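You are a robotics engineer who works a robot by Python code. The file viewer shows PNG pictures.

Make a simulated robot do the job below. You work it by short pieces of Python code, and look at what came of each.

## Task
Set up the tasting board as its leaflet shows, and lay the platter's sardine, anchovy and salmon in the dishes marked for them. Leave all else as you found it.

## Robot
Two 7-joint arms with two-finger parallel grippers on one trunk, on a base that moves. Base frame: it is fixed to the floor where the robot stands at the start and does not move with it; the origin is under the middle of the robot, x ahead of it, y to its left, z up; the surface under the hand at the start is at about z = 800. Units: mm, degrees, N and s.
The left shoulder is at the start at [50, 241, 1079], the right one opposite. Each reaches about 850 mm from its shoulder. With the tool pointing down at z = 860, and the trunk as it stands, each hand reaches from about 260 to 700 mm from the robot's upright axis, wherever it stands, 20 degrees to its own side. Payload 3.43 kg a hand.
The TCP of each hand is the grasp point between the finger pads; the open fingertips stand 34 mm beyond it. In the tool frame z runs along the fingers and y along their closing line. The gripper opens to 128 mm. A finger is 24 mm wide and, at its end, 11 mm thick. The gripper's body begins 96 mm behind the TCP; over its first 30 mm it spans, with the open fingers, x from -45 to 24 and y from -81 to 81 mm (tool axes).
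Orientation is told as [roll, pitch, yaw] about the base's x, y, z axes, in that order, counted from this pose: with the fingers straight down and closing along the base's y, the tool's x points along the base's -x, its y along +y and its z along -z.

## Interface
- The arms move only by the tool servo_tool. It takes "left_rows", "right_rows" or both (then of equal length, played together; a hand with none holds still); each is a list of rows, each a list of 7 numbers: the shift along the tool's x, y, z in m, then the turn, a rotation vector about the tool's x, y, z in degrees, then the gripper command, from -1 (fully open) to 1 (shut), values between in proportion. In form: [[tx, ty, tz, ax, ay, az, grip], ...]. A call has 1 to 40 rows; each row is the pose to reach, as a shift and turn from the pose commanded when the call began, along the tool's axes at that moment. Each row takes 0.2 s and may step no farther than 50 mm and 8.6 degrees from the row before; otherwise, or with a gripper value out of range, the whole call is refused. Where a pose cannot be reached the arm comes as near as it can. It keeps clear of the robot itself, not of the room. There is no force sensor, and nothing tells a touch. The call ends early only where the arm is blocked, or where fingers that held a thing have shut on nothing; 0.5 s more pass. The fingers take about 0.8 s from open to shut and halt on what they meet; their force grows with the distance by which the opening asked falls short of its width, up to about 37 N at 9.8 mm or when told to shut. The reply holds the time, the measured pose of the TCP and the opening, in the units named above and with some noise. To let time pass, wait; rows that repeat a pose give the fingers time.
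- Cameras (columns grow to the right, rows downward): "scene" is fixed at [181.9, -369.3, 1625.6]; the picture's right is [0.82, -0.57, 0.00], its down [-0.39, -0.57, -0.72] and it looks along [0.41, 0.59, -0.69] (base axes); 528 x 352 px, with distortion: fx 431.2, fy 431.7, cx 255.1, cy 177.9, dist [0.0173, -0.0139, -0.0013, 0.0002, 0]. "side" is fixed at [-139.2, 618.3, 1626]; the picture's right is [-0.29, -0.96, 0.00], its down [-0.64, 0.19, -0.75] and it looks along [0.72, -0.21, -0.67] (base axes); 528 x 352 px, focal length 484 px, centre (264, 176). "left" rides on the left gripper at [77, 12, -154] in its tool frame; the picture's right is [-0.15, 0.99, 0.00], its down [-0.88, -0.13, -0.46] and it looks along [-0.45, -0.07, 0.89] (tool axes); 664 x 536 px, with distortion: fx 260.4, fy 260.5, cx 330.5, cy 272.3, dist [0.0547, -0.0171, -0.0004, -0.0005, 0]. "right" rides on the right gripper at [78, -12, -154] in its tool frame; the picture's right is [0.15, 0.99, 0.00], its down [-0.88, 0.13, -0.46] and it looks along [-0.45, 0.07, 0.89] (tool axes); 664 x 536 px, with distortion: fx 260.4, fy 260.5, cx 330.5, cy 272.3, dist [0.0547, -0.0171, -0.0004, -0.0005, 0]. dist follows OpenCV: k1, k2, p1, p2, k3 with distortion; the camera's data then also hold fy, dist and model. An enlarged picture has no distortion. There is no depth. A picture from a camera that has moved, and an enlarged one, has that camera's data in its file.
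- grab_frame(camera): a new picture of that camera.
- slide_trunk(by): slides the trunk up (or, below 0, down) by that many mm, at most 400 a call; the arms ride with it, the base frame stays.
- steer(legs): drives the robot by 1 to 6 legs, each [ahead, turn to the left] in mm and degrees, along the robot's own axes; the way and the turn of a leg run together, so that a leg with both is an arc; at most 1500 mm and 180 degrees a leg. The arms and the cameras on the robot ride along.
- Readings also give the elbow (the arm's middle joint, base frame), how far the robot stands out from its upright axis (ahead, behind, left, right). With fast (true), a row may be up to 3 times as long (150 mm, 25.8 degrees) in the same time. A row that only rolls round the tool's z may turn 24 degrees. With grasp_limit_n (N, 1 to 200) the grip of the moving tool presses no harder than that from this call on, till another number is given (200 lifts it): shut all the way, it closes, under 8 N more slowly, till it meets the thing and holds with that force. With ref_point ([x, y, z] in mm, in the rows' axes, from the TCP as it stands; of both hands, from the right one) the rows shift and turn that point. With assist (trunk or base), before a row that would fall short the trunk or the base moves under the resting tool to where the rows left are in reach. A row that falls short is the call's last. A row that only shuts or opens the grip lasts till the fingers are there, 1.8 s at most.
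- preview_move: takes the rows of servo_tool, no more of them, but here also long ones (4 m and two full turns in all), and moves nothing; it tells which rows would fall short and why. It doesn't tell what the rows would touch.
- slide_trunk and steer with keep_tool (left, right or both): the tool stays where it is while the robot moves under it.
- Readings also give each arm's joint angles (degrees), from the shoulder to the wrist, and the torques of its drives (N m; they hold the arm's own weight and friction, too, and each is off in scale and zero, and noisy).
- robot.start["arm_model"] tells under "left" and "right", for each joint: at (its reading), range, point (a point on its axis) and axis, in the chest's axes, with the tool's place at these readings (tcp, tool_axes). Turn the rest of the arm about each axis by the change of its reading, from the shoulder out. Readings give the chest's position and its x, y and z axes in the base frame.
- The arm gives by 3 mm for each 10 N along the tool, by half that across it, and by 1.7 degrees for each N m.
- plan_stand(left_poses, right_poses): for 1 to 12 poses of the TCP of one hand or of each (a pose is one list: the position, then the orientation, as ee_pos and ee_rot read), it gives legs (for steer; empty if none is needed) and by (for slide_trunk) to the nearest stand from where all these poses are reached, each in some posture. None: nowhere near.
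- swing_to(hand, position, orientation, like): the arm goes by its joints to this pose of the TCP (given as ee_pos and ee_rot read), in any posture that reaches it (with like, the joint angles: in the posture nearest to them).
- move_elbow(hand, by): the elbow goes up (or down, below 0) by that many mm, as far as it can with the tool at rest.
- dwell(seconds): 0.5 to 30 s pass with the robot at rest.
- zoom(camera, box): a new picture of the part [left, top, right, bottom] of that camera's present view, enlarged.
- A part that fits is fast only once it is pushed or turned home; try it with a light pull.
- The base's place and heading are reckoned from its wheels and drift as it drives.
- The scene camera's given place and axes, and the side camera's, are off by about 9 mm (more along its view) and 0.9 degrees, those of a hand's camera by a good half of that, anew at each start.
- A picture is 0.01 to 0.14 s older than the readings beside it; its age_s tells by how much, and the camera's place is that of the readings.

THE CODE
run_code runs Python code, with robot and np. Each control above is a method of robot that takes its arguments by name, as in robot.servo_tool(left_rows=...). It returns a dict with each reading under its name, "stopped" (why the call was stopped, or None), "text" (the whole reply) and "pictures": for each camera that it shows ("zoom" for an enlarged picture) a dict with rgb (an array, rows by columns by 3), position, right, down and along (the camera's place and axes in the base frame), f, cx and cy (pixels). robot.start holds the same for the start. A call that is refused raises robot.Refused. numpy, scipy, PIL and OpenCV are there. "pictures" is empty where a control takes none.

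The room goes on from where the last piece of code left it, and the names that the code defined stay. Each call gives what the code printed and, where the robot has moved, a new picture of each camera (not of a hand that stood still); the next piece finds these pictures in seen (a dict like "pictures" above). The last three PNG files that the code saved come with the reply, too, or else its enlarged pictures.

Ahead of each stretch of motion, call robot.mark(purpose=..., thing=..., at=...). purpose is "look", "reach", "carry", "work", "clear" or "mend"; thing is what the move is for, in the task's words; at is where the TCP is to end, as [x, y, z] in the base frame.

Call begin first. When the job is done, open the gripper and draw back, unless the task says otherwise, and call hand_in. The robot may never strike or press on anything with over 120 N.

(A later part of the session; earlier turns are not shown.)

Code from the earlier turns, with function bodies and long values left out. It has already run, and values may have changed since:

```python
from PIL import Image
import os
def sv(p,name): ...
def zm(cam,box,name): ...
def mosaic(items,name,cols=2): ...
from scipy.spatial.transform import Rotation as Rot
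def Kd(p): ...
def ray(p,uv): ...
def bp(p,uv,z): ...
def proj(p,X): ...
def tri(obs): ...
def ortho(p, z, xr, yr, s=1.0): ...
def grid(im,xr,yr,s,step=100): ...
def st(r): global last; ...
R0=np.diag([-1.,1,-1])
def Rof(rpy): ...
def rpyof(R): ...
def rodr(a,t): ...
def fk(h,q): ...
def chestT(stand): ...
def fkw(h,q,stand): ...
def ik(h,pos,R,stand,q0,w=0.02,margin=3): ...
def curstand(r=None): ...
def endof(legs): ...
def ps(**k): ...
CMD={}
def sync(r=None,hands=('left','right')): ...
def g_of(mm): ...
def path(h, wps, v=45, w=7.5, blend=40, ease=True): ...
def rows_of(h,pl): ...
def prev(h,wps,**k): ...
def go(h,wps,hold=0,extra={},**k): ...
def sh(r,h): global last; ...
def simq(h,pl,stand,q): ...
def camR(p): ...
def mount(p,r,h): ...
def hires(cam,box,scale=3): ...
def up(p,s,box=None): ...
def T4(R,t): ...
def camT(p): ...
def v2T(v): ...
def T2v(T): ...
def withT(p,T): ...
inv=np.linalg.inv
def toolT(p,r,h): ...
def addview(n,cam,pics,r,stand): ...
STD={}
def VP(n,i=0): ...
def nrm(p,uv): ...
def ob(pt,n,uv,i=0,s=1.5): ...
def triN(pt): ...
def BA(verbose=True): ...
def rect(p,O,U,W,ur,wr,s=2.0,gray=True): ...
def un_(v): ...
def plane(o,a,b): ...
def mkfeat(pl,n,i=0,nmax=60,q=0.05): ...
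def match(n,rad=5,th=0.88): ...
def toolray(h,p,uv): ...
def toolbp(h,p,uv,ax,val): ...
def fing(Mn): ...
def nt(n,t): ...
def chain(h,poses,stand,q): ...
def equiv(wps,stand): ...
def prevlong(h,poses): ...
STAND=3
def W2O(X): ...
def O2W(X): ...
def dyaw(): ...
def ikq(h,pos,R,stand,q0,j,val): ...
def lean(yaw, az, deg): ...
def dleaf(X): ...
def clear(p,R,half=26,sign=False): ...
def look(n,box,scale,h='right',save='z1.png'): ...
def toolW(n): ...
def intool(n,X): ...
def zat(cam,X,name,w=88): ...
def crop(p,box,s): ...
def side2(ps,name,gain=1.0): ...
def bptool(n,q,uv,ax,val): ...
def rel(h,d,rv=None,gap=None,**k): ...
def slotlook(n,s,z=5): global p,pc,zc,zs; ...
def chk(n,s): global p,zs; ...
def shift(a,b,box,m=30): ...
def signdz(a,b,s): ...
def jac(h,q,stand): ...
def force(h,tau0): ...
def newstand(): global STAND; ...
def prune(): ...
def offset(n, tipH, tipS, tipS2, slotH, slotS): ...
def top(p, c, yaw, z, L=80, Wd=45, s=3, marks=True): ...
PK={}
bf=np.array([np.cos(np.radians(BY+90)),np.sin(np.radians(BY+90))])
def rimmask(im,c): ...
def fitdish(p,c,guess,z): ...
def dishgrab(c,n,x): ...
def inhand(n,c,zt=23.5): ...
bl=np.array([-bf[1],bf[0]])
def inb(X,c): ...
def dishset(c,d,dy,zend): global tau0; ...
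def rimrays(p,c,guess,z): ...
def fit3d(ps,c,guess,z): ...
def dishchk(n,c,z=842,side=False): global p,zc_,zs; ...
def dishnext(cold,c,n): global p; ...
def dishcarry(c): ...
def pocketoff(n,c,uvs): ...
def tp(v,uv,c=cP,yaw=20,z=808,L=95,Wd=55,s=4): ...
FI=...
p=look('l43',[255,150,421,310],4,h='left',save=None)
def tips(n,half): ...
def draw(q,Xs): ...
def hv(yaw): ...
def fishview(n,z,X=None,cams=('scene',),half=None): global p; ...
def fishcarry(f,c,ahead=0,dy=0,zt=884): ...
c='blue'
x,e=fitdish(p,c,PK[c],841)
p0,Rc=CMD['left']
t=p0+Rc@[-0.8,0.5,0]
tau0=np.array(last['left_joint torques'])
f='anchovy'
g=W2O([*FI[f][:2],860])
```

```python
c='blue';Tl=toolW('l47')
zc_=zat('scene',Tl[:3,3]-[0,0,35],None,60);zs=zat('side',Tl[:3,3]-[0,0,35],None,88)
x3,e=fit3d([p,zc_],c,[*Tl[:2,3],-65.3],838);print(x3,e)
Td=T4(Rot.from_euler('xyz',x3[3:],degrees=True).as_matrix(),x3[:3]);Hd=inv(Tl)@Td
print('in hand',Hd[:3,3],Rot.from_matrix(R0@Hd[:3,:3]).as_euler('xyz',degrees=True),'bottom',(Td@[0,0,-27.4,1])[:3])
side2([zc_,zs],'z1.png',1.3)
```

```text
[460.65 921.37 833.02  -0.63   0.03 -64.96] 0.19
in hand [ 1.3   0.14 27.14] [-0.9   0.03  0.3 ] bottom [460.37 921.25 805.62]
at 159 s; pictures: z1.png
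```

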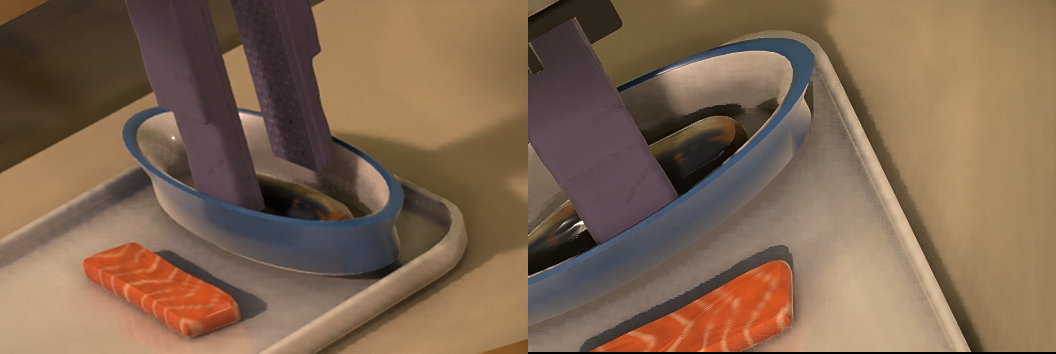

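```python
p0,Rc=CMD['left']
robot.mark(purpose='mend',thing='blue dish',at=[float(p0[0]),float(p0[1]),857])
r=go('left',[(None,None,21)],hold=2)
r=go('left',[(p0+[0,0,20],None,None)],v=8)
p=look('l48',[255,150,421,340],4,h='left',save=None);Tl=toolW('l48')
zc_=zat('scene',[*Tl[:2,3],830],None,60)
x3,e=fit3d([p,zc_],c,[*Tl[:2,3],-65.3],834);print(x3,e,intool('l48',x3[:3]))
sv(zc_,'z1.png')
```

```text
left t 160.9 stop None pos [446.9, 916.6, 858.0] rot [0.3, -0.2, -64.3] gap 19.5 err [ 0.49 -0.23 -1.95] 
  q [70.2, 24.7, -77.3, 53.8, 73.2, -82.4, -64.0] tau [19.93, 1.52, 5.45, 1.69, 0.03, 0.07, -0.01] elbow [146.2, 898.7, 1137.7] chest [26.9, 434.4, 1231.4]
left t 162.0 stop None pos [445.2, 917.0, 878.7] rot [0.3, -0.2, -64.3] gap 19.5 err [-1.21  0.17 -1.25] 
  q [71.6, 25.8, -76.6, 56.1, 73.5, -84.8, -63.1] tau [19.95, 1.23, 5.87, 1.4, 0.1, 0.04, -0.02] elbow [147.8, 902.9, 1146.9] chest [26.9, 434.4, 1231.4]
[460.18 919.27 834.08   1.68   0.7  -65.2 ] 0.2 [-1.62  0.69 44.92]
at 162 s; pictures: scene, left, side, z1.png
```

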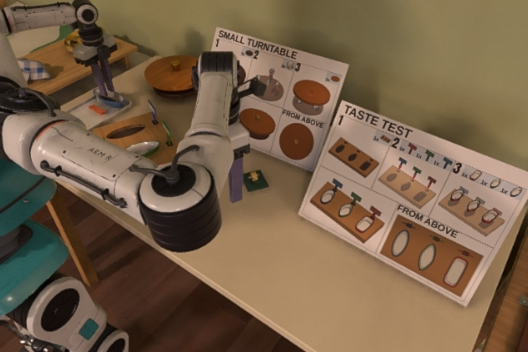

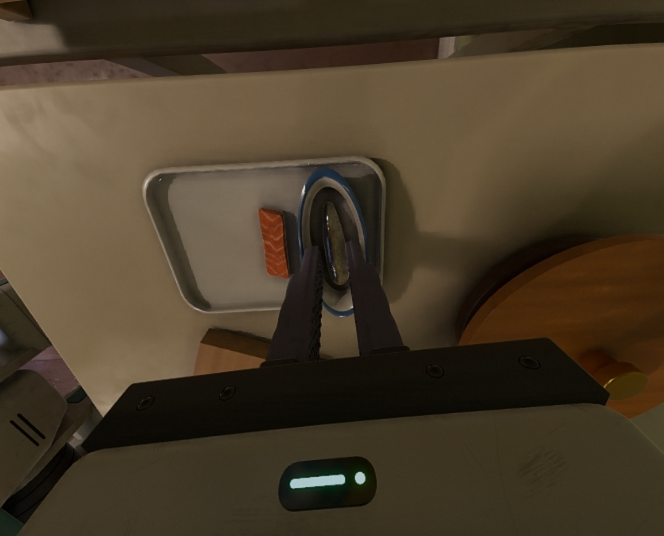

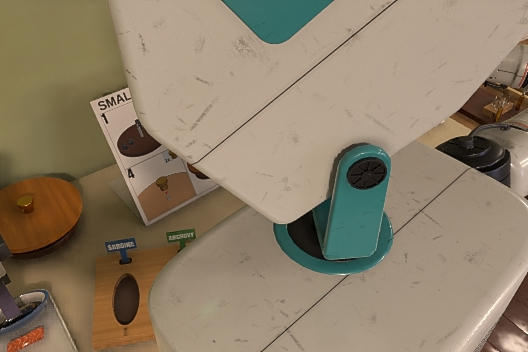

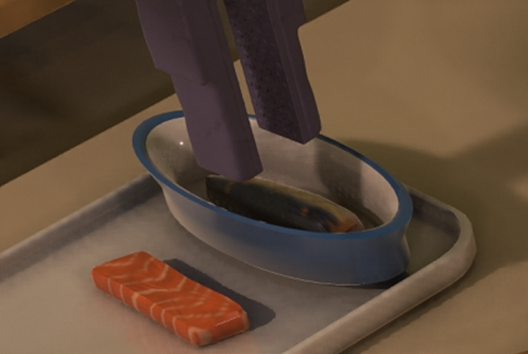

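```python
p0,Rc=CMD['left'];g=p0+Rc@[-1.6,0.5,0];g[2]=858.5
r=go('left',[(None,None,72)],hold=2)
if r['left_finger_gap']>68:
    r=go('left',[(g,None,None)],v=12)
    r=go('left',[(None,None,0)],hold=1,extra=dict(grasp_limit_n=25))
    if 52<r['left_finger_gap']<59:
        t=W2O([*PK[c][:2],886]);ty=PK[c][2]+dyaw()
        robot.mark(purpose='mend',thing='blue dish',at=[float(t[0]),float(t[1]),864])
        r=go('left',[([*g[:2],905],None,None),([t[0]-8,t[1]+20,920],[0,0,ty],None),([*t[:2],902],None,None),(t,None,None)],v=26,w=6)
        p=look('l49',[240,110,620,370],3,h='left',save='z2.png');Tl=toolW('l49')
        zc_=zat('scene',[*PK[c][:2],850],None,66);zs=zat('side',[*PK[c][:2],850],None,120)
        x3,e=fit3d([p,zc_,zs],c,PK[c],862);print(x3,e,inb(x3,c),x3[5]-PK[c][2])
        side2([zc_,zs],'z1.png',1.2)
```

```text
left t 163.4 stop None pos [445.3, 917.4, 878.9] rot [0.3, -0.2, -64.3] gap 71.9 err [-1.11  0.57 -1.05] 
  q [71.7, 25.8, -76.5, 55.9, 73.5, -84.8, -63.2] tau [19.59, 1.4, 5.64, 1.45, 0.02, 0.09, -0.03] elbow [145.5, 900.7, 1147.5] chest [26.9, 434.4, 1231.4]
left t 164.2 stop None pos [446.4, 915.2, 857.7] rot [0.2, -0.2, -64.3] gap 71.9 err [-1.15 -0.4  -0.8 ] 
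  q [69.9, 24.3, -76.8, 53.5, 72.6, -82.6, -64.0] tau [19.41, 1.29, 5.25, 1.88, -0.05, 0.17, 0.01] elbow [148.6, 897.4, 1138.3] chest [27.0, 434.4, 1231.4]
left t 165.8 stop None pos [447.0, 914.2, 857.6] rot [0.3, -0.2, -64.4] gap 56.0 err [-0.55 -1.4  -0.9 ] 
  q [69.8, 24.5, -76.8, 53.8, 72.6, -82.7, -63.9] tau [19.49, 1.39, 5.31, 1.54, -0.02, 0.1, -0.04] elbow [147.5, 898.8, 1138.0] chest [26.9, 434.4, 1231.4]
left t 169.3 stop None pos [427.1, 710.8, 883.9] rot [-0.2, 0.1, -3.5] gap 56.0 err [-0.79 -1.34 -2.07] 
  q [65.7, 17.2, -76.1, 82.9, 66.5, -92.9, 30.8] tau [17.48, -0.26, 7.12, 2.87, -0.03, 0.16, 0.01] elbow [165.5, 865.3, 1112.0] chest [27.4, 434.6, 1232.3]
[436.48 715.08 861.19   1.69   0.66  -4.87] 0.36 [-1.51 -1.18] -0.7379698988930574
at 169 s; pictures: scene, left, side, z2.png, z1.png
```

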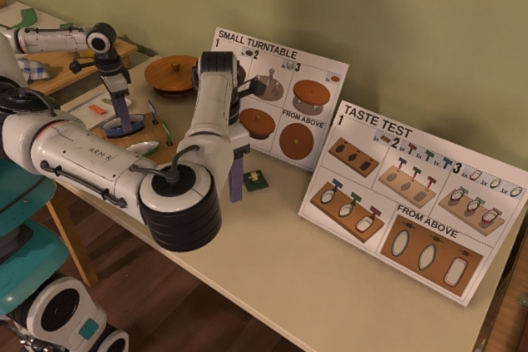

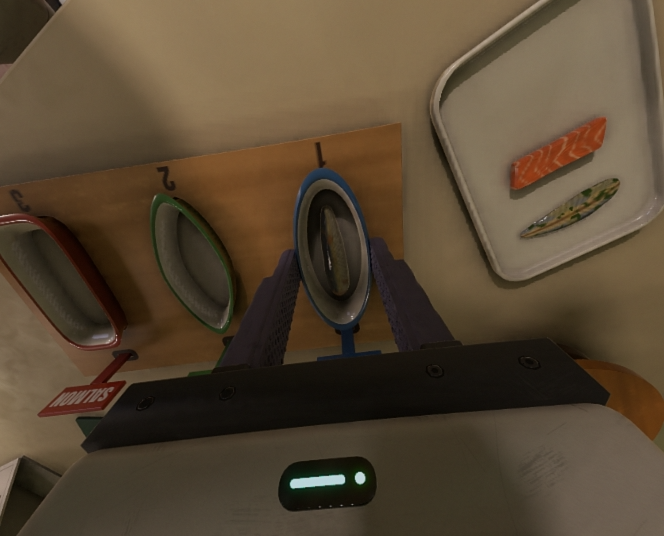

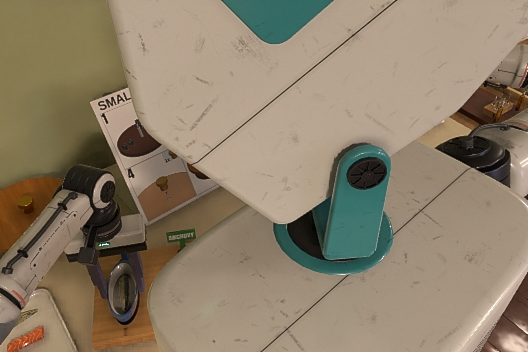

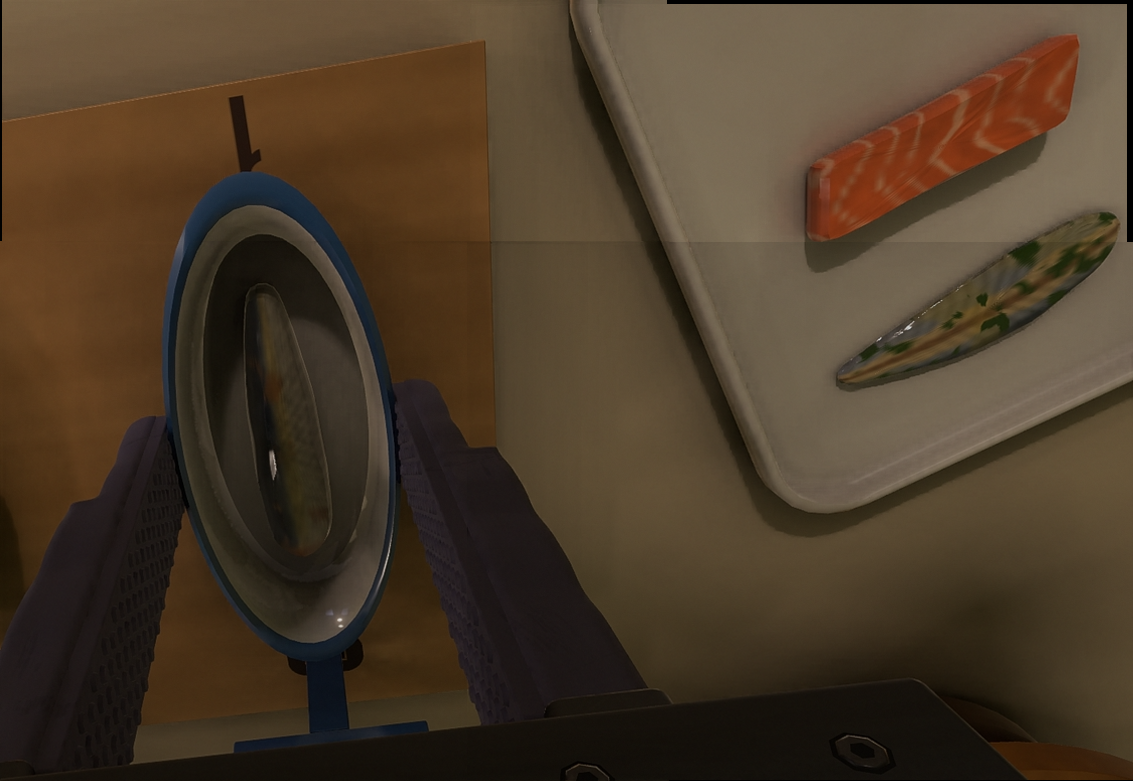

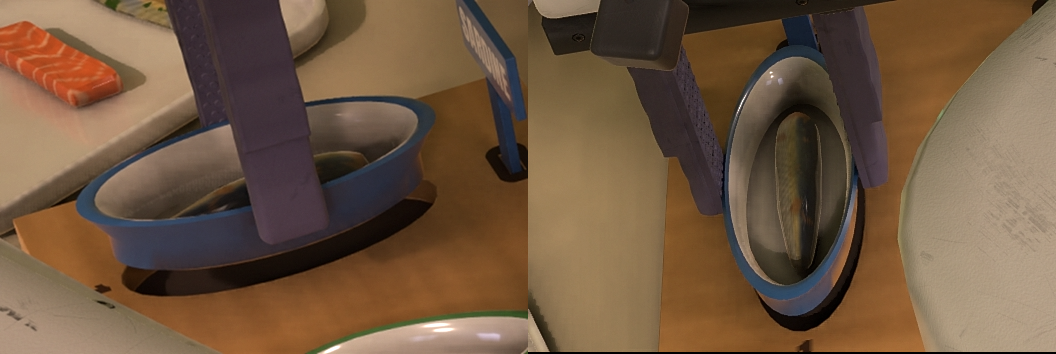

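```python
Td=T4(Rot.from_euler('xyz',x3[3:],degrees=True).as_matrix(),x3[:3])
Tg=T4(Rot.from_euler('z',PK[c][2]-0.1,degrees=True).as_matrix(),[*(np.array(PK[c][:2])+bf*0.0-bl*0.4),857])
Dl=inv(STD[STAND])@Tg@inv(Td)@STD[STAND];p0,Rc=CMD['left'];Tn=Dl@T4(Rc,p0);pa=Tn[:3,3];pb=pa.copy();pb[2]=863
print(pa-p0,rpyof(Tn[:3,:3]))
tau0=np.array(last['left_joint torques'])
r=go('left',[(pa,Tn[:3,:3],None)],v=2,w=1,ease=False)
r=go('left',[(pb,None,None)],v=3.5)
print(force('left',tau0))
p=look('l50',[255,150,421,340],4,h='left',save=None)
zc_=zat('scene',[*PK[c][:2],840],None,66);zs=zat('side',[*PK[c][:2],840],None,120)
x3,e=fit3d([p,zc_,zs],c,PK[c],842);print(x3,e,inb(x3,c),x3[5]-PK[c][2])
za=zat('scene',[*FI['anchovy'][:2],806],None,50)
side2([zc_,za,dict(rgb=top(VP('l49'),FI['anchovy'],-65,806.5,L=50,Wd=25,s=3.5)),dict(rgb=top(VP('l42'),FI['anchovy'],-65,806.5,L=50,Wd=25,s=3.5))],'z1.png',1.2)
```

```text
[ 1.3   1.46 -4.22] [-1.7  -0.64 -2.63]
left t 170.3 stop None pos [428.8, 712.6, 879.6] rot [-1.6, -0.5, -2.5] gap 56.0 err [-0.39 -1.   -2.15] 
  q [65.0, 17.9, -75.5, 82.6, 66.7, -91.5, 30.5] tau [18.03, 0.15, 7.39, 2.31, 0.12, 0.14, -0.06] elbow [165.3, 869.0, 1109.4] chest [27.4, 434.5, 1232.3]
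left t 171.9 stop None pos [427.4, 712.9, 866.3] rot [-1.8, -0.6, -2.7] gap 56.0 err [-1.79 -0.7   3.3 ] 
  q [63.6, 17.7, -76.0, 81.4, 65.7, -89.8, 29.6] tau [15.33, 0.07, 5.54, 2.0, -0.49, 0.3, 0.05] elbow [162.9, 865.0, 1100.9] chest [26.9, 434.2, 1232.4]
[ 1.5   0.13 -6.23]
[438.03 716.14 841.98   0.12  -0.01  -4.06] 0.37 [-0.04 -0.01] 0.07301069287782358
at 172 s; pictures: scene, left, side, z1.png
```

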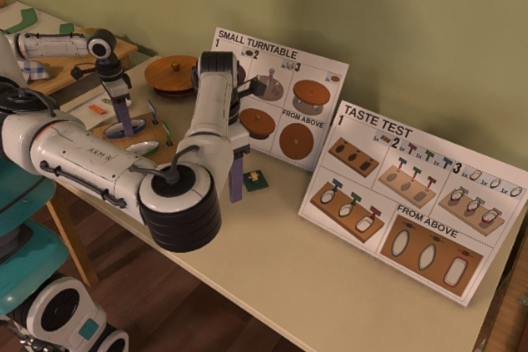

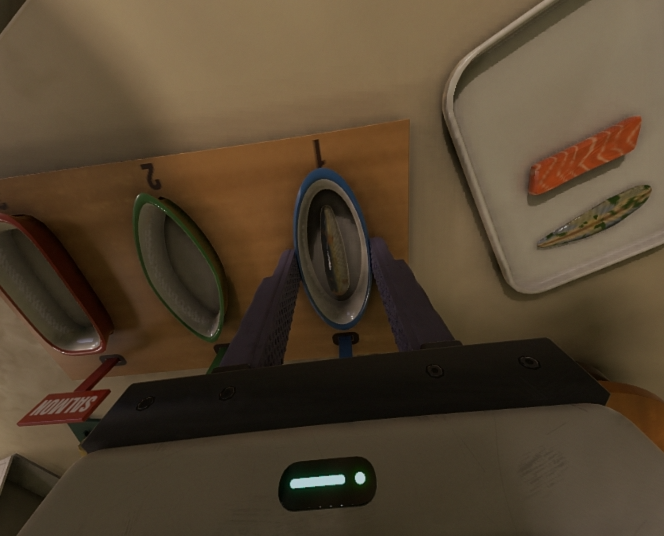

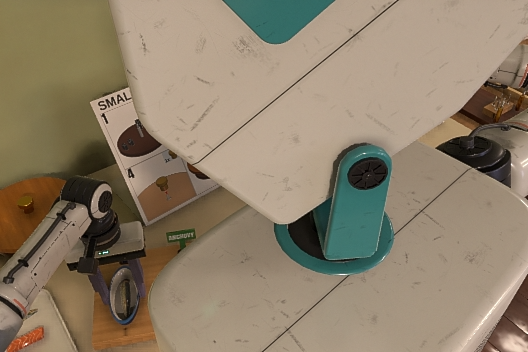

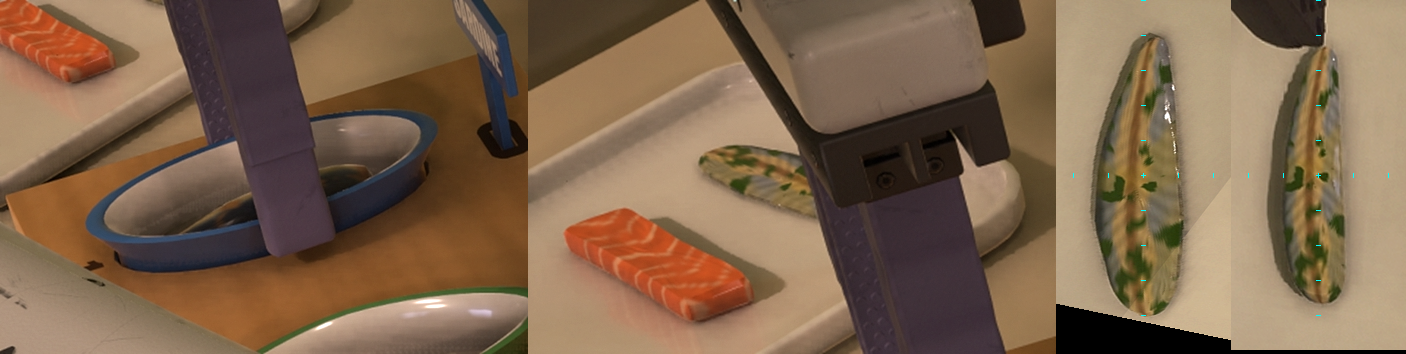

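```python
print(fit3d([zc_,zs],c,PK[c],841))
p0,Rc=CMD['left']
robot.mark(purpose='clear',thing='blue dish',at=[float(p0[0]),float(p0[1]),915])
r=go('left',[(p0+[0,0,4],None,74)],hold=3)
f='anchovy';FI[f][2]=-66;g=W2O([*FI[f][:2],860])
if r['left_finger_gap']>70:
    robot.mark(purpose='reach',thing=f,at=[float(g[0]),float(g[1]),838])
    r=go('left',[([*p0[:2],920],None,None),([g[0]-5,g[1]-30,910],[0,0,FI[f][2]+dyaw()],34),([*g[:2],885],None,None),(g,None,None)],v=35)
    fishview('l51',806)
    zc_=zat('scene',[*PK[c][:2],840],None,66);zs=zat('side',[*PK[c][:2],840],None,120);print(fit3d([zc_,zs],c,PK[c],841))
    Tl=toolW('l51')
    side2([dict(rgb=top(p,Tl[:2,3],rpyof(Tl[:3,:3])[2],805.5,L=48,Wd=30,s=4)),draw(zat('scene',[*FI[f][:2],812],None,44),tips('l51',18)),zs],'z1.png',1.2)
```

```text
(array([438.8 , 716.9 , 841.35,   0.36,   0.09,  -4.13]), 0.16)
left t 172.8 stop None pos [429.1, 713.0, 864.9] rot [-1.8, -0.6, -2.7] gap 73.7 err [-0.09 -0.6  -2.1 ] 
  q [63.7, 17.8, -75.9, 81.6, 65.7, -90.0, 29.7] tau [17.17, -0.15, 6.44, 2.43, 0.0, 0.19, -0.07] elbow [162.9, 865.0, 1100.9] chest [27.3, 434.4, 1232.3]
left t 176.0 stop None pos [446.3, 917.6, 857.2] rot [0.1, 0.0, -65.3] gap 34.7 err [-0.11  0.77 -2.75] 
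  q [69.8, 24.4, -76.4, 53.2, 72.3, -82.8, -65.5] tau [19.58, 1.56, 5.3, 1.97, -0.1, 0.18, 0.0] elbow [147.6, 897.1, 1135.1] chest [27.3, 434.5, 1232.3]
tool [459.55 921.35 857.22] [  0.14   0.05 -66.13]
(array([438.44, 717.13, 841.43,  -0.99,  -0.03,  -4.05]), 0.14)
at 176 s; pictures: scene, left, side, z1.png
```

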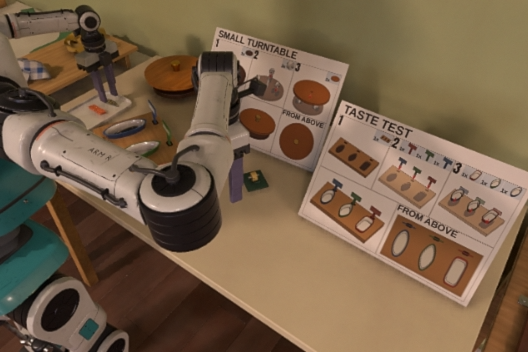

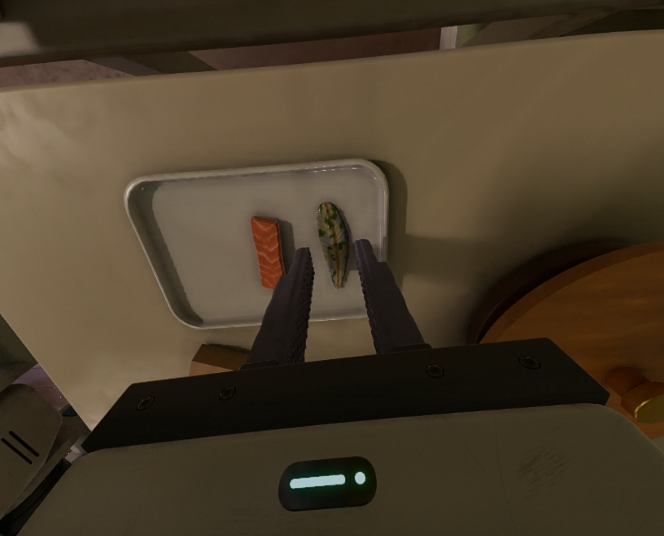

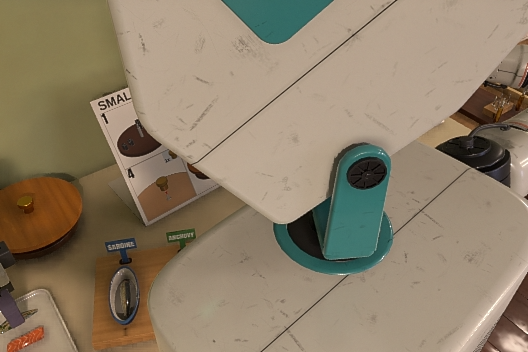

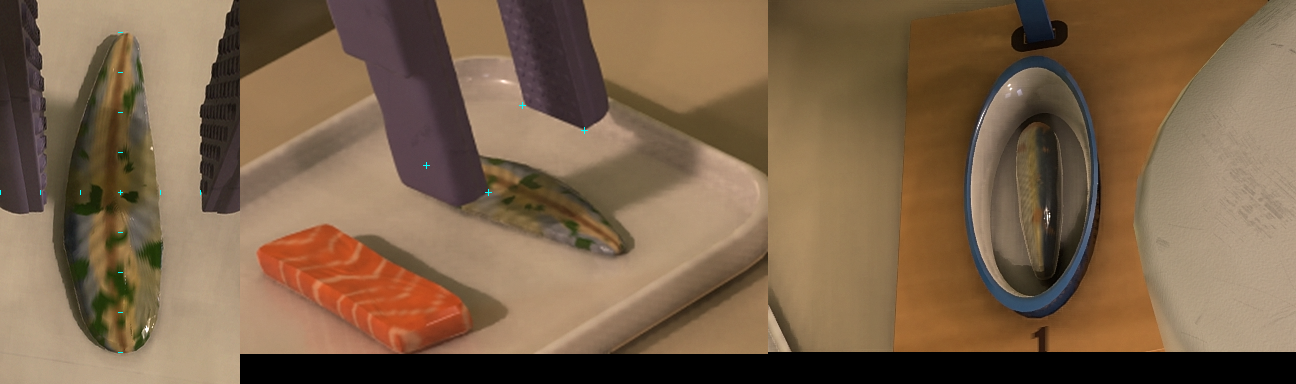

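```python
F_,L_=hv(FI[f][2]);p0,Rc=CMD['left'];g=p0+L_*1.6-F_*3;g[2]=839.8
tau0=np.array(last['left_joint torques'])
r=go('left',[(g,None,None)],v=7)
print(force('left',tau0))
p=look('l52',[255,150,421,330],4,h='left',save=None);Tl=toolW('l52');print(Tl[:3,3])
side2([dict(rgb=top(p,Tl[:2,3],rpyof(Tl[:3,:3])[2],805,L=44,Wd=30,s=4)),draw(zat('scene',[*FI[f][:2],808],None,36),tips('l52',18.3))],'z1.png',1.2)
```

```text
left t 177.2 stop None pos [448.0, 918.3, 838.9] rot [0.2, 0.0, -65.2] gap 34.7 err [ 1.35 -1.92 -0.9 ] 
  q [69.2, 23.4, -78.7, 50.5, 73.4, -79.8, -66.5] tau [19.11, 1.33, 5.14, 1.23, -0.08, 0.18, -0.08] elbow [152.2, 891.3, 1134.3] chest [27.3, 434.4, 1232.3]
[ 0.9   0.5  -1.69]
[460.37 922.63 838.68]
at 177 s; pictures: scene, left, side, z1.png
```

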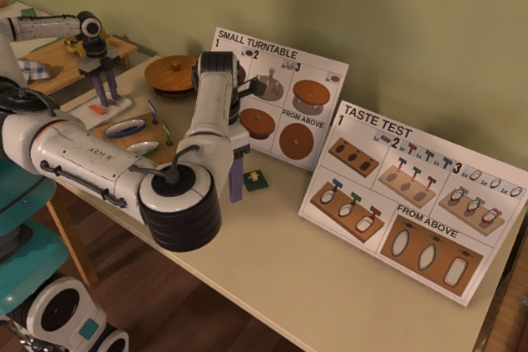

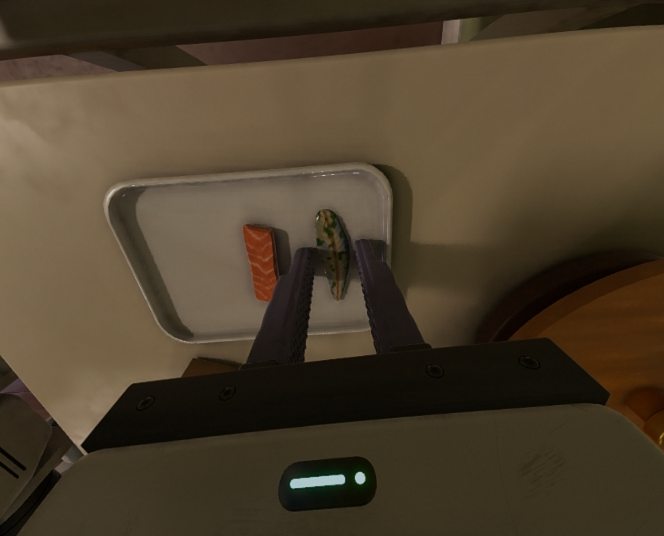

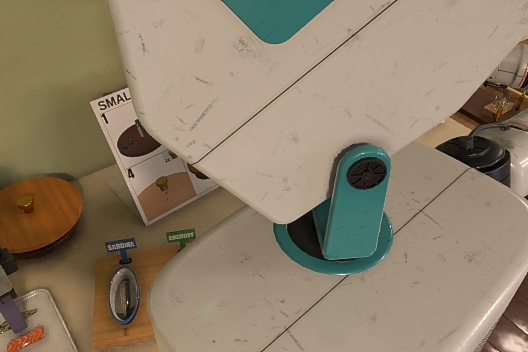

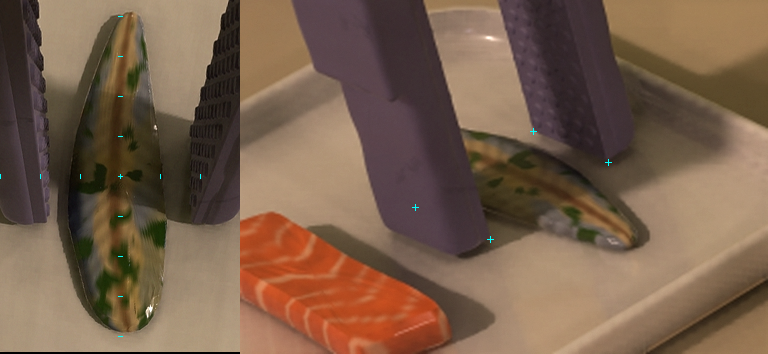

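```python
r=go('left',[(None,None,0)],hold=1,extra=dict(grasp_limit_n=2.5))
if r['left_finger_gap']>12:
    robot.mark(purpose='carry',thing=f,at=[*map(float,W2O([*PK['green'][:2],872]))])
    r=go('left',[(g+[0,0,20],None,None)],v=8)
fishview('l53',last['left_ee_pos'][2]-33.5)
```

```text
left t 179.6 stop None pos [447.9, 918.5, 838.6] rot [0.4, -0.1, -65.2] gap 4.6 err [ 1.25 -1.72 -1.2 ] 
  q [69.2, 23.4, -78.7, 50.5, 73.4, -79.8, -66.5] tau [19.24, 0.81, 4.87, 1.54, 0.02, 0.11, -0.03] elbow [152.2, 891.3, 1134.3] chest [27.3, 434.4, 1232.3]
tool [460.29 922.82 838.37] [  0.31  -0.04 -66.07]
at 180 s; pictures: scene, left, side, z1.png
```

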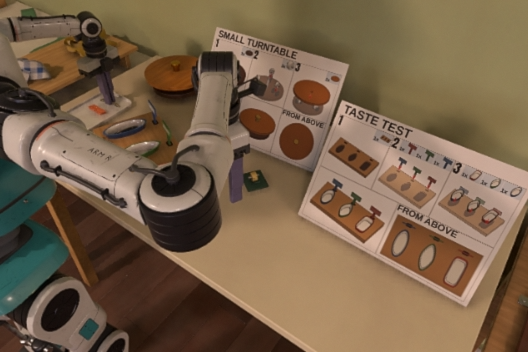

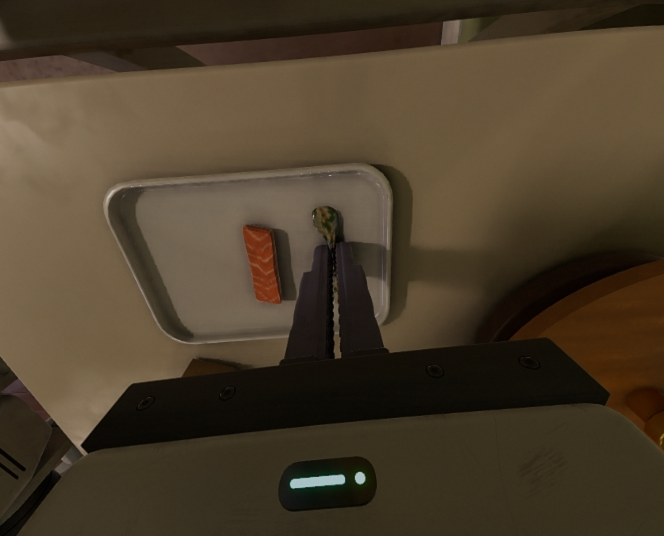

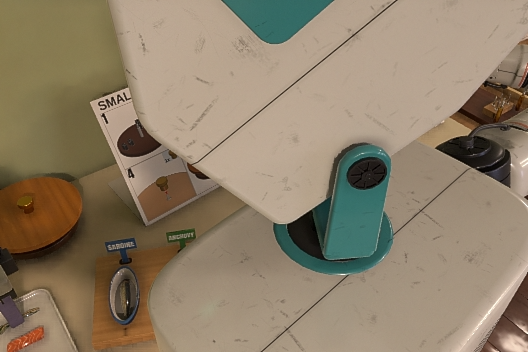

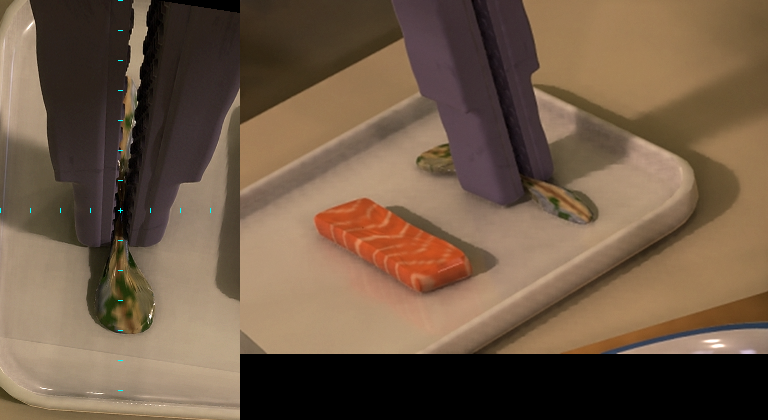

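```python
robot.mark(purpose='mend',thing=f,at=g.tolist())
r=go('left',[(None,None,12.5)],hold=2)
p=look('l54',[285,195,395,310],6,h='left',save=None);Tl=toolW('l54')
side2([crop(p,[170,20,450,680],0.9),zat('scene',[*FI[f][:2],808],None,36)],'z1.png',1.5)
```

```text
left t 185.2 stop None pos [447.8, 918.4, 838.7] rot [0.4, -0.1, -65.2] gap 12.7 err [ 1.15 -1.82 -1.1 ] 
  q [69.2, 23.4, -78.7, 50.5, 73.4, -79.8, -66.5] tau [19.65, 1.15, 5.09, 1.43, 0.01, 0.06, -0.05] elbow [152.2, 891.3, 1134.3] chest [27.3, 434.4, 1232.3]
at 185 s; pictures: scene, left, side, z1.png
```

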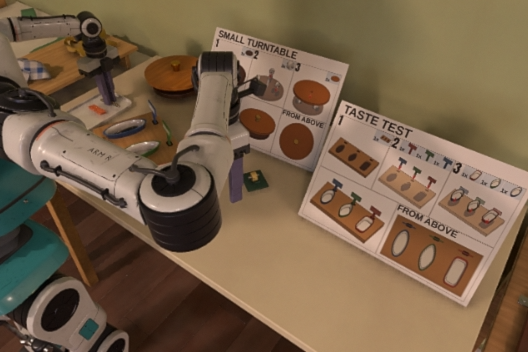

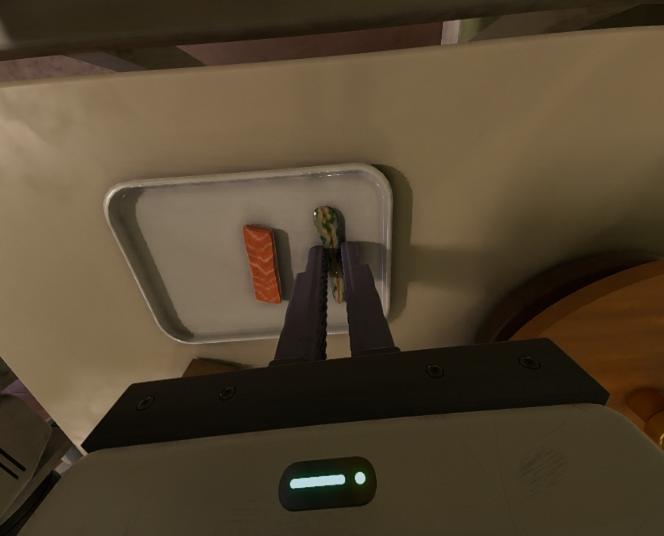

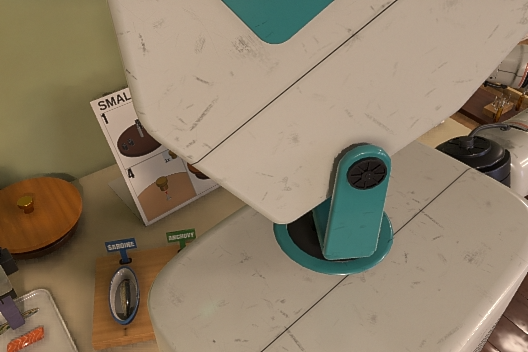

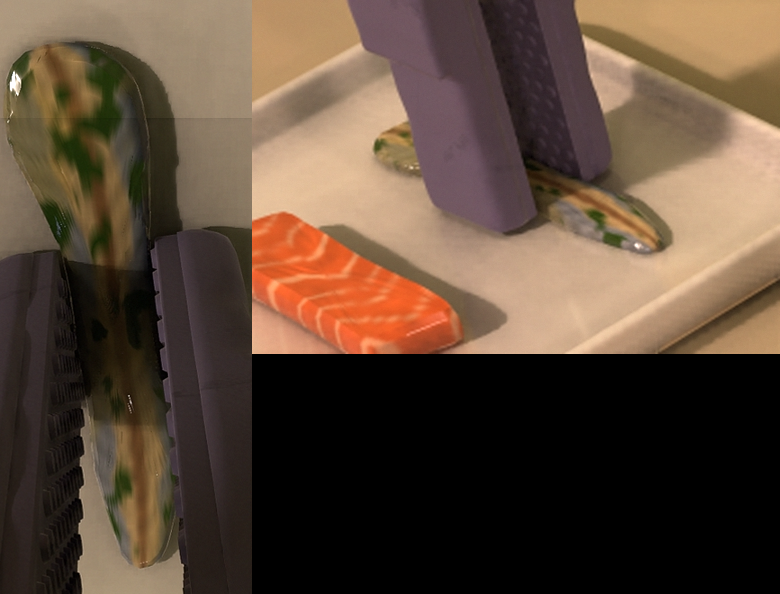

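```python
robot.mark(purpose='carry',thing=f,at=[*map(float,W2O([*PK['green'][:2],856]))])
r=go('left',[(g+[0,0,18],None,None)],v=6)
p=look('l55',[285,195,395,310],6,h='left',save=None);Tl=toolW('l55')
side2([crop(p,[170,20,450,680],0.55),zat('scene',[*FI[f][:2],815],None,44),zat('side',[*FI[f][:2],815],None,80)],'z1.png',1.5)
```

```text
left t 186.6 stop None pos [446.6, 920.5, 855.0] rot [0.4, -0.1, -65.2] gap 12.7 err [-0.05  0.28 -2.8 ] 
  q [70.4, 24.6, -78.0, 52.8, 73.6, -81.8, -65.6] tau [19.58, 1.31, 5.45, 1.67, -0.01, 0.07, -0.02] elbow [149.6, 897.8, 1140.5] chest [27.3, 434.4, 1232.3]
at 187 s; pictures: scene, left, side, z1.png
```

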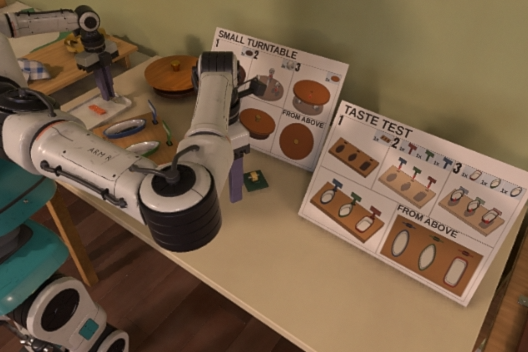

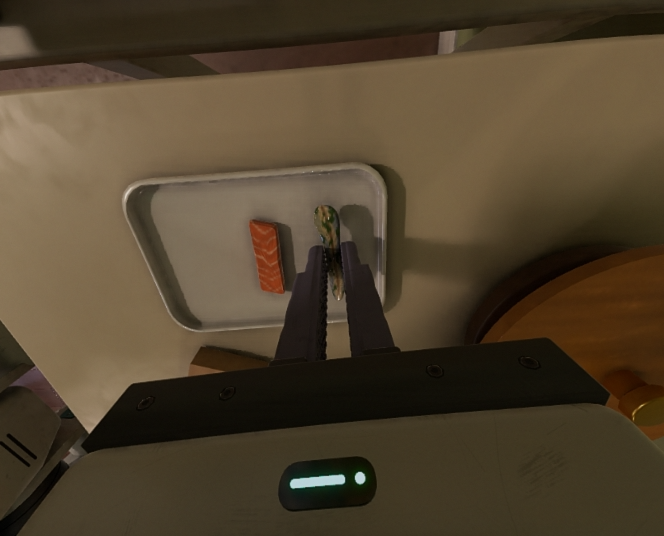

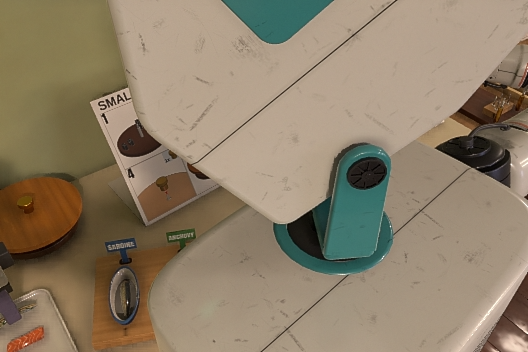

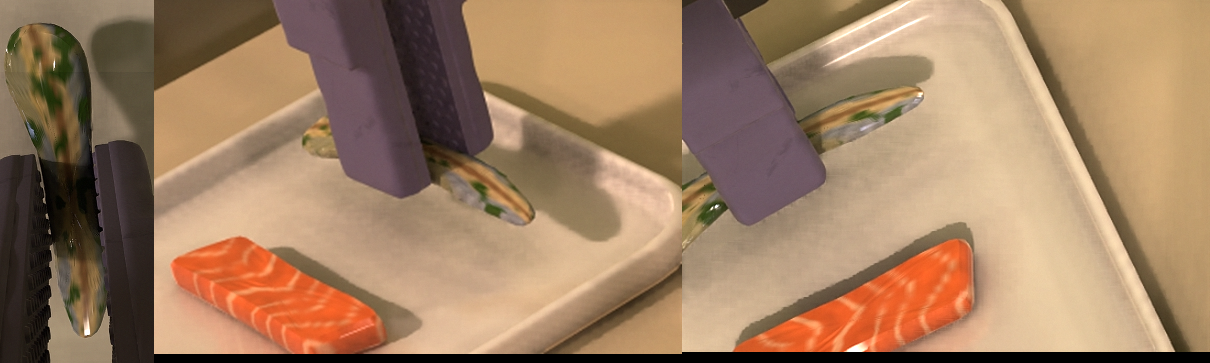

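```python
c='green';fishcarry(f,c,ahead=-2,zt=889)
fishview('l56',841)
x,e=fitdish(p,c,PK[c],841);d=intool('l56',[*x[:2],830]);print(x,e,d)
if abs(d[1])<3 and abs(d[0])<6 and e<0.6:
    p0,Rc=CMD['left'];t=p0+Rc@[d[0]+2,d[1]-0.3,0];t[2]=856
    tau0=np.array(last['left_joint torques'])
    r=go('left',[(t,None,None)],v=8)
    print(force('left',tau0))
    os.replace('z1.png','z0.png')
    fishview('l57',823)
```

```text
15 every row is in reach
left t 189.9 stop None pos [419.7, 592.8, 887.6] rot [0.0, -0.2, -3.5] gap 12.7 err [ 0.38  0.15 -1.38] 
  q [64.4, 4.1, -78.7, 84.4, 63.4, -95.8, 44.8] tau [16.25, -1.66, 6.7, 2.61, 0.0, 0.15, -0.04] elbow [205.7, 802.2, 1102.3] chest [27.3, 434.5, 1232.3]
tool [427.52 597.07 888.22] [ 0.05 -0.18 -4.37]
[429.79 595.02  -4.29  62.17  25.59] 0.3080484226345956 [-2.23 -1.92 58.23]
left t 191.4 stop None pos [419.5, 590.2, 855.6] rot [0.0, -0.2, -3.5] gap 12.7 err [ 0.08 -0.23 -0.4 ] 
  q [61.6, 3.4, -80.7, 81.5, 60.8, -92.3, 43.6] tau [15.39, -2.04, 6.28, 3.15, -0.01, 0.15, -0.04] elbow [203.2, 798.9, 1087.9] chest [27.3, 434.4, 1232.3]
[-1.04 -0.97 -0.76]
tool [428.25 594.35 855.59] [-0.05 -0.18 -4.41]
at 191 s; pictures: scene, left, side, z0.png, z1.png
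```

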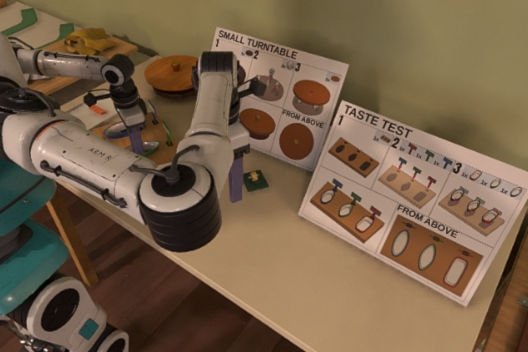

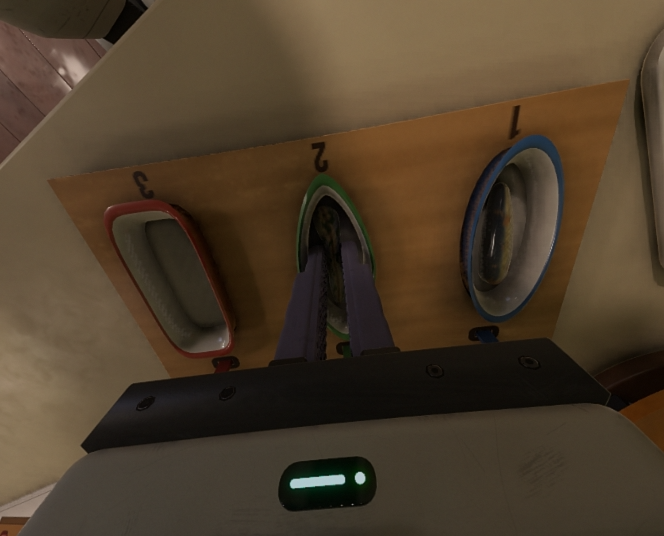

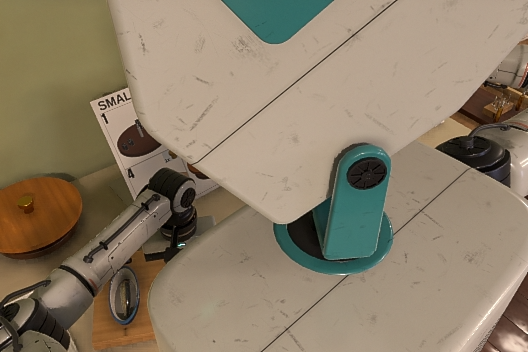

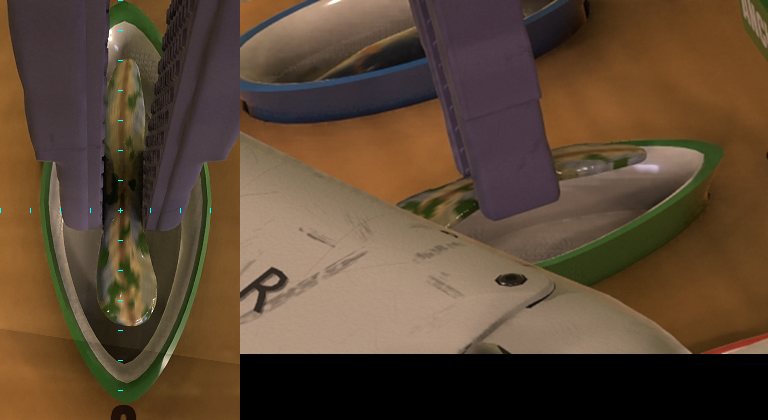

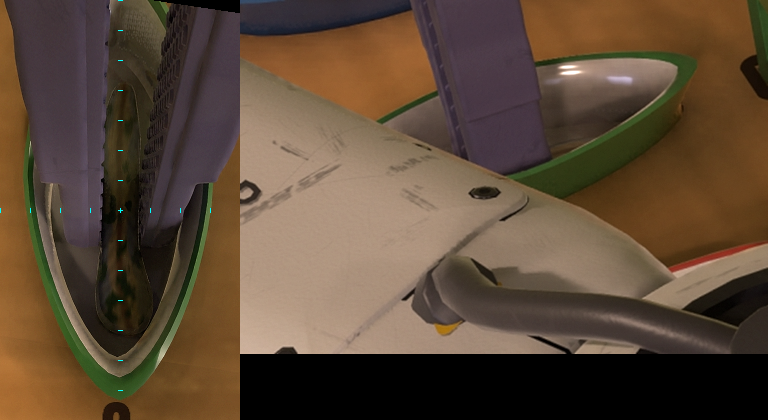

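```python
p0,Rc=CMD['left'];t=p0+Rc@[0,0.7,0]
robot.mark(purpose='clear',thing=f,at=[float(t[0]),float(t[1]),900])
r=go('left',[(t,None,17.5)],hold=3)
r=go('left',[(t+[0,0,13],None,None)],v=5)
fishview('l58',820)
print(fit3d([p,zat('scene',[*PK[c][:2],840],None,66)],c,PK[c],841))
side2([crop(p,[200,100,480,660],1)],'z2.png',2.2)
```

```text
left t 192.6 stop None pos [417.9, 590.5, 854.9] rot [0.0, -0.2, -3.5] gap 17.5 err [-1.56 -0.63 -1.1 ] 
  q [61.6, 3.6, -80.7, 81.8, 60.7, -92.3, 43.7] tau [15.44, -2.18, 6.3, 3.11, 0.23, 0.13, -0.03] elbow [200.3, 800.2, 1087.0] chest [27.3, 434.5, 1232.3]
left t 193.7 stop None pos [419.4, 590.3, 868.0] rot [-0.1, -0.2, -3.5] gap 17.5 err [-0.06 -0.83 -1.  ] 
  q [62.5, 3.7, -79.7, 83.0, 61.6, -93.9, 44.2] tau [16.44, -1.3, 6.8, 2.91, 0.16, 0.03, -0.03] elbow [201.1, 802.3, 1092.4] chest [27.4, 434.4, 1232.3]
tool [427.12 594.49 868.14] [-0.07 -0.22 -4.4 ]
(array([430.55, 594.38, 851.8 ,  -1.83,  -2.31,  -3.45]), 0.25)
at 194 s; pictures: scene, left, side, z1.png, z2.png
```

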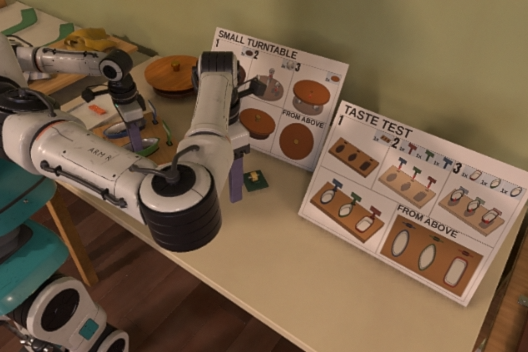

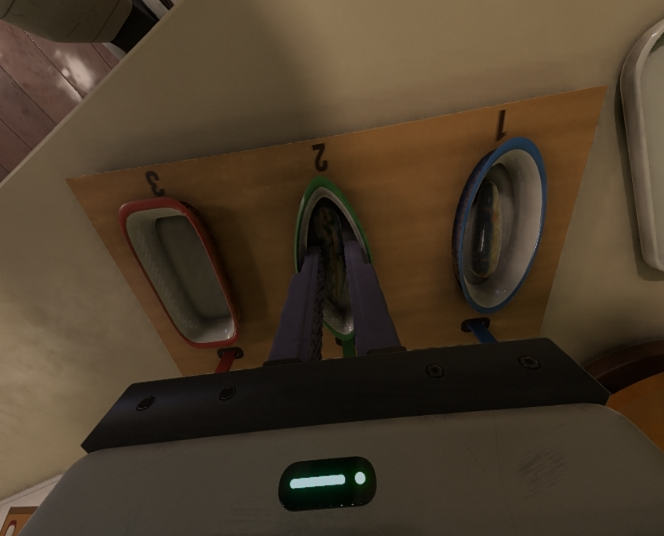

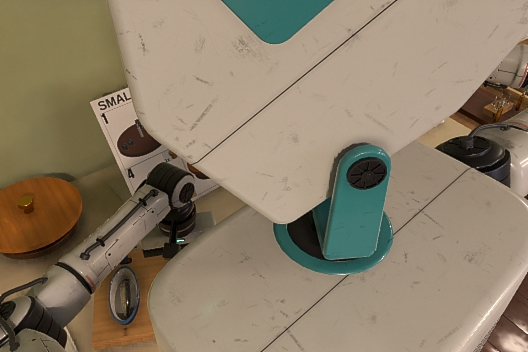

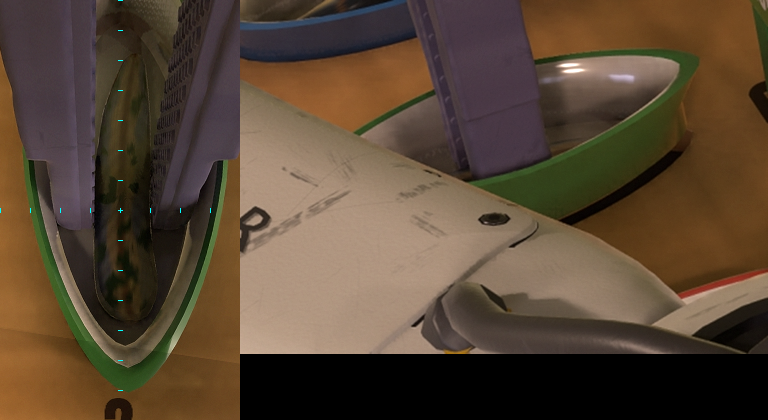

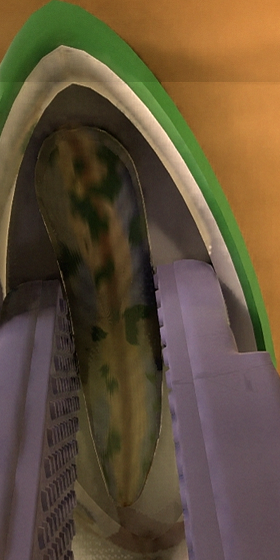

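```python
x3=np.array([430.55,594.38,851.8,-1.83,-2.31,-3.45])
Td=T4(Rot.from_euler('xyz',x3[3:],degrees=True).as_matrix(),x3[:3])
Tg=T4(Rot.from_euler('xyz',[-1.0,-0.7,PK[c][2]+0.2],degrees=True).as_matrix(),[429.8,595.6,851.5])
Dl=inv(STD[STAND])@Tg@inv(Td)@STD[STAND];p0,Rc=CMD['left'];Tn=Dl@T4(Rc,p0);pa=Tn[:3,3];pb=pa.copy();pb[2]=857.5
print(pa-p0,rpyof(Tn[:3,:3]))
robot.mark(purpose='mend',thing='green dish',at=pb.tolist())
tau0=np.array(last['left_joint torques'])
r=go('left',[(pa,Tn[:3,:3],None),(pb,None,None)],v=2.5,w=1,blend=0)
print(force('left',tau0))
def seat(n,c,z=820):
    global p
    p=look(n,[255,150,421,340],4,h='left',save=None);zc_=zat('scene',[*PK[c][:2],840],None,66)
    ps=[p,zc_]
    x3,e=fit3d(ps,c,PK[c],842);print('dish',x3,e,inb(x3,c))
    side2([crop(p,[180,60,500,760],0.6),zc_],'z1.png',1.7);return x3
x3=seat('l59',c)
if x3[2]<844:
    r=go('left',[(None,None,14)],hold=3);x3=seat('l60',c)
```

```text
[-0.29  0.95 -0.22] [ 0.81  1.62 -3.73]
left t 195.7 stop None pos [418.0, 592.0, 855.2] rot [0.8, 1.3, -3.6] gap 17.5 err [-1.17 -0.08 -2.3 ] 
  q [61.9, 2.4, -80.6, 80.0, 61.3, -93.8, 43.2] tau [15.58, -1.72, 6.37, 2.98, -0.03, 0.13, -0.03] elbow [204.9, 794.1, 1092.2] chest [27.3, 434.4, 1232.3]
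[ 0.3  -1.07 -1.98]
dish [429.67 595.84 842.5    0.18   1.64  -3.17] 0.33 [ 0.   -0.82]
left t 197.6 stop None pos [418.0, 592.0, 855.5] rot [0.8, 1.3, -3.6] gap 12.2 err [-1.17 -0.08 -2.  ] 
  q [61.9, 2.5, -80.6, 80.1, 61.3, -93.8, 43.2] tau [15.72, -1.83, 6.32, 2.9, 0.08, 0.06, -0.02] elbow [205.3, 794.9, 1089.0] chest [27.3, 434.4, 1232.3]
dish [429.04 596.21 841.4   -0.63   0.28  -3.24] 0.36 [-0.66 -0.49]
at 198 s; pictures: scene, left, side, z1.png
```

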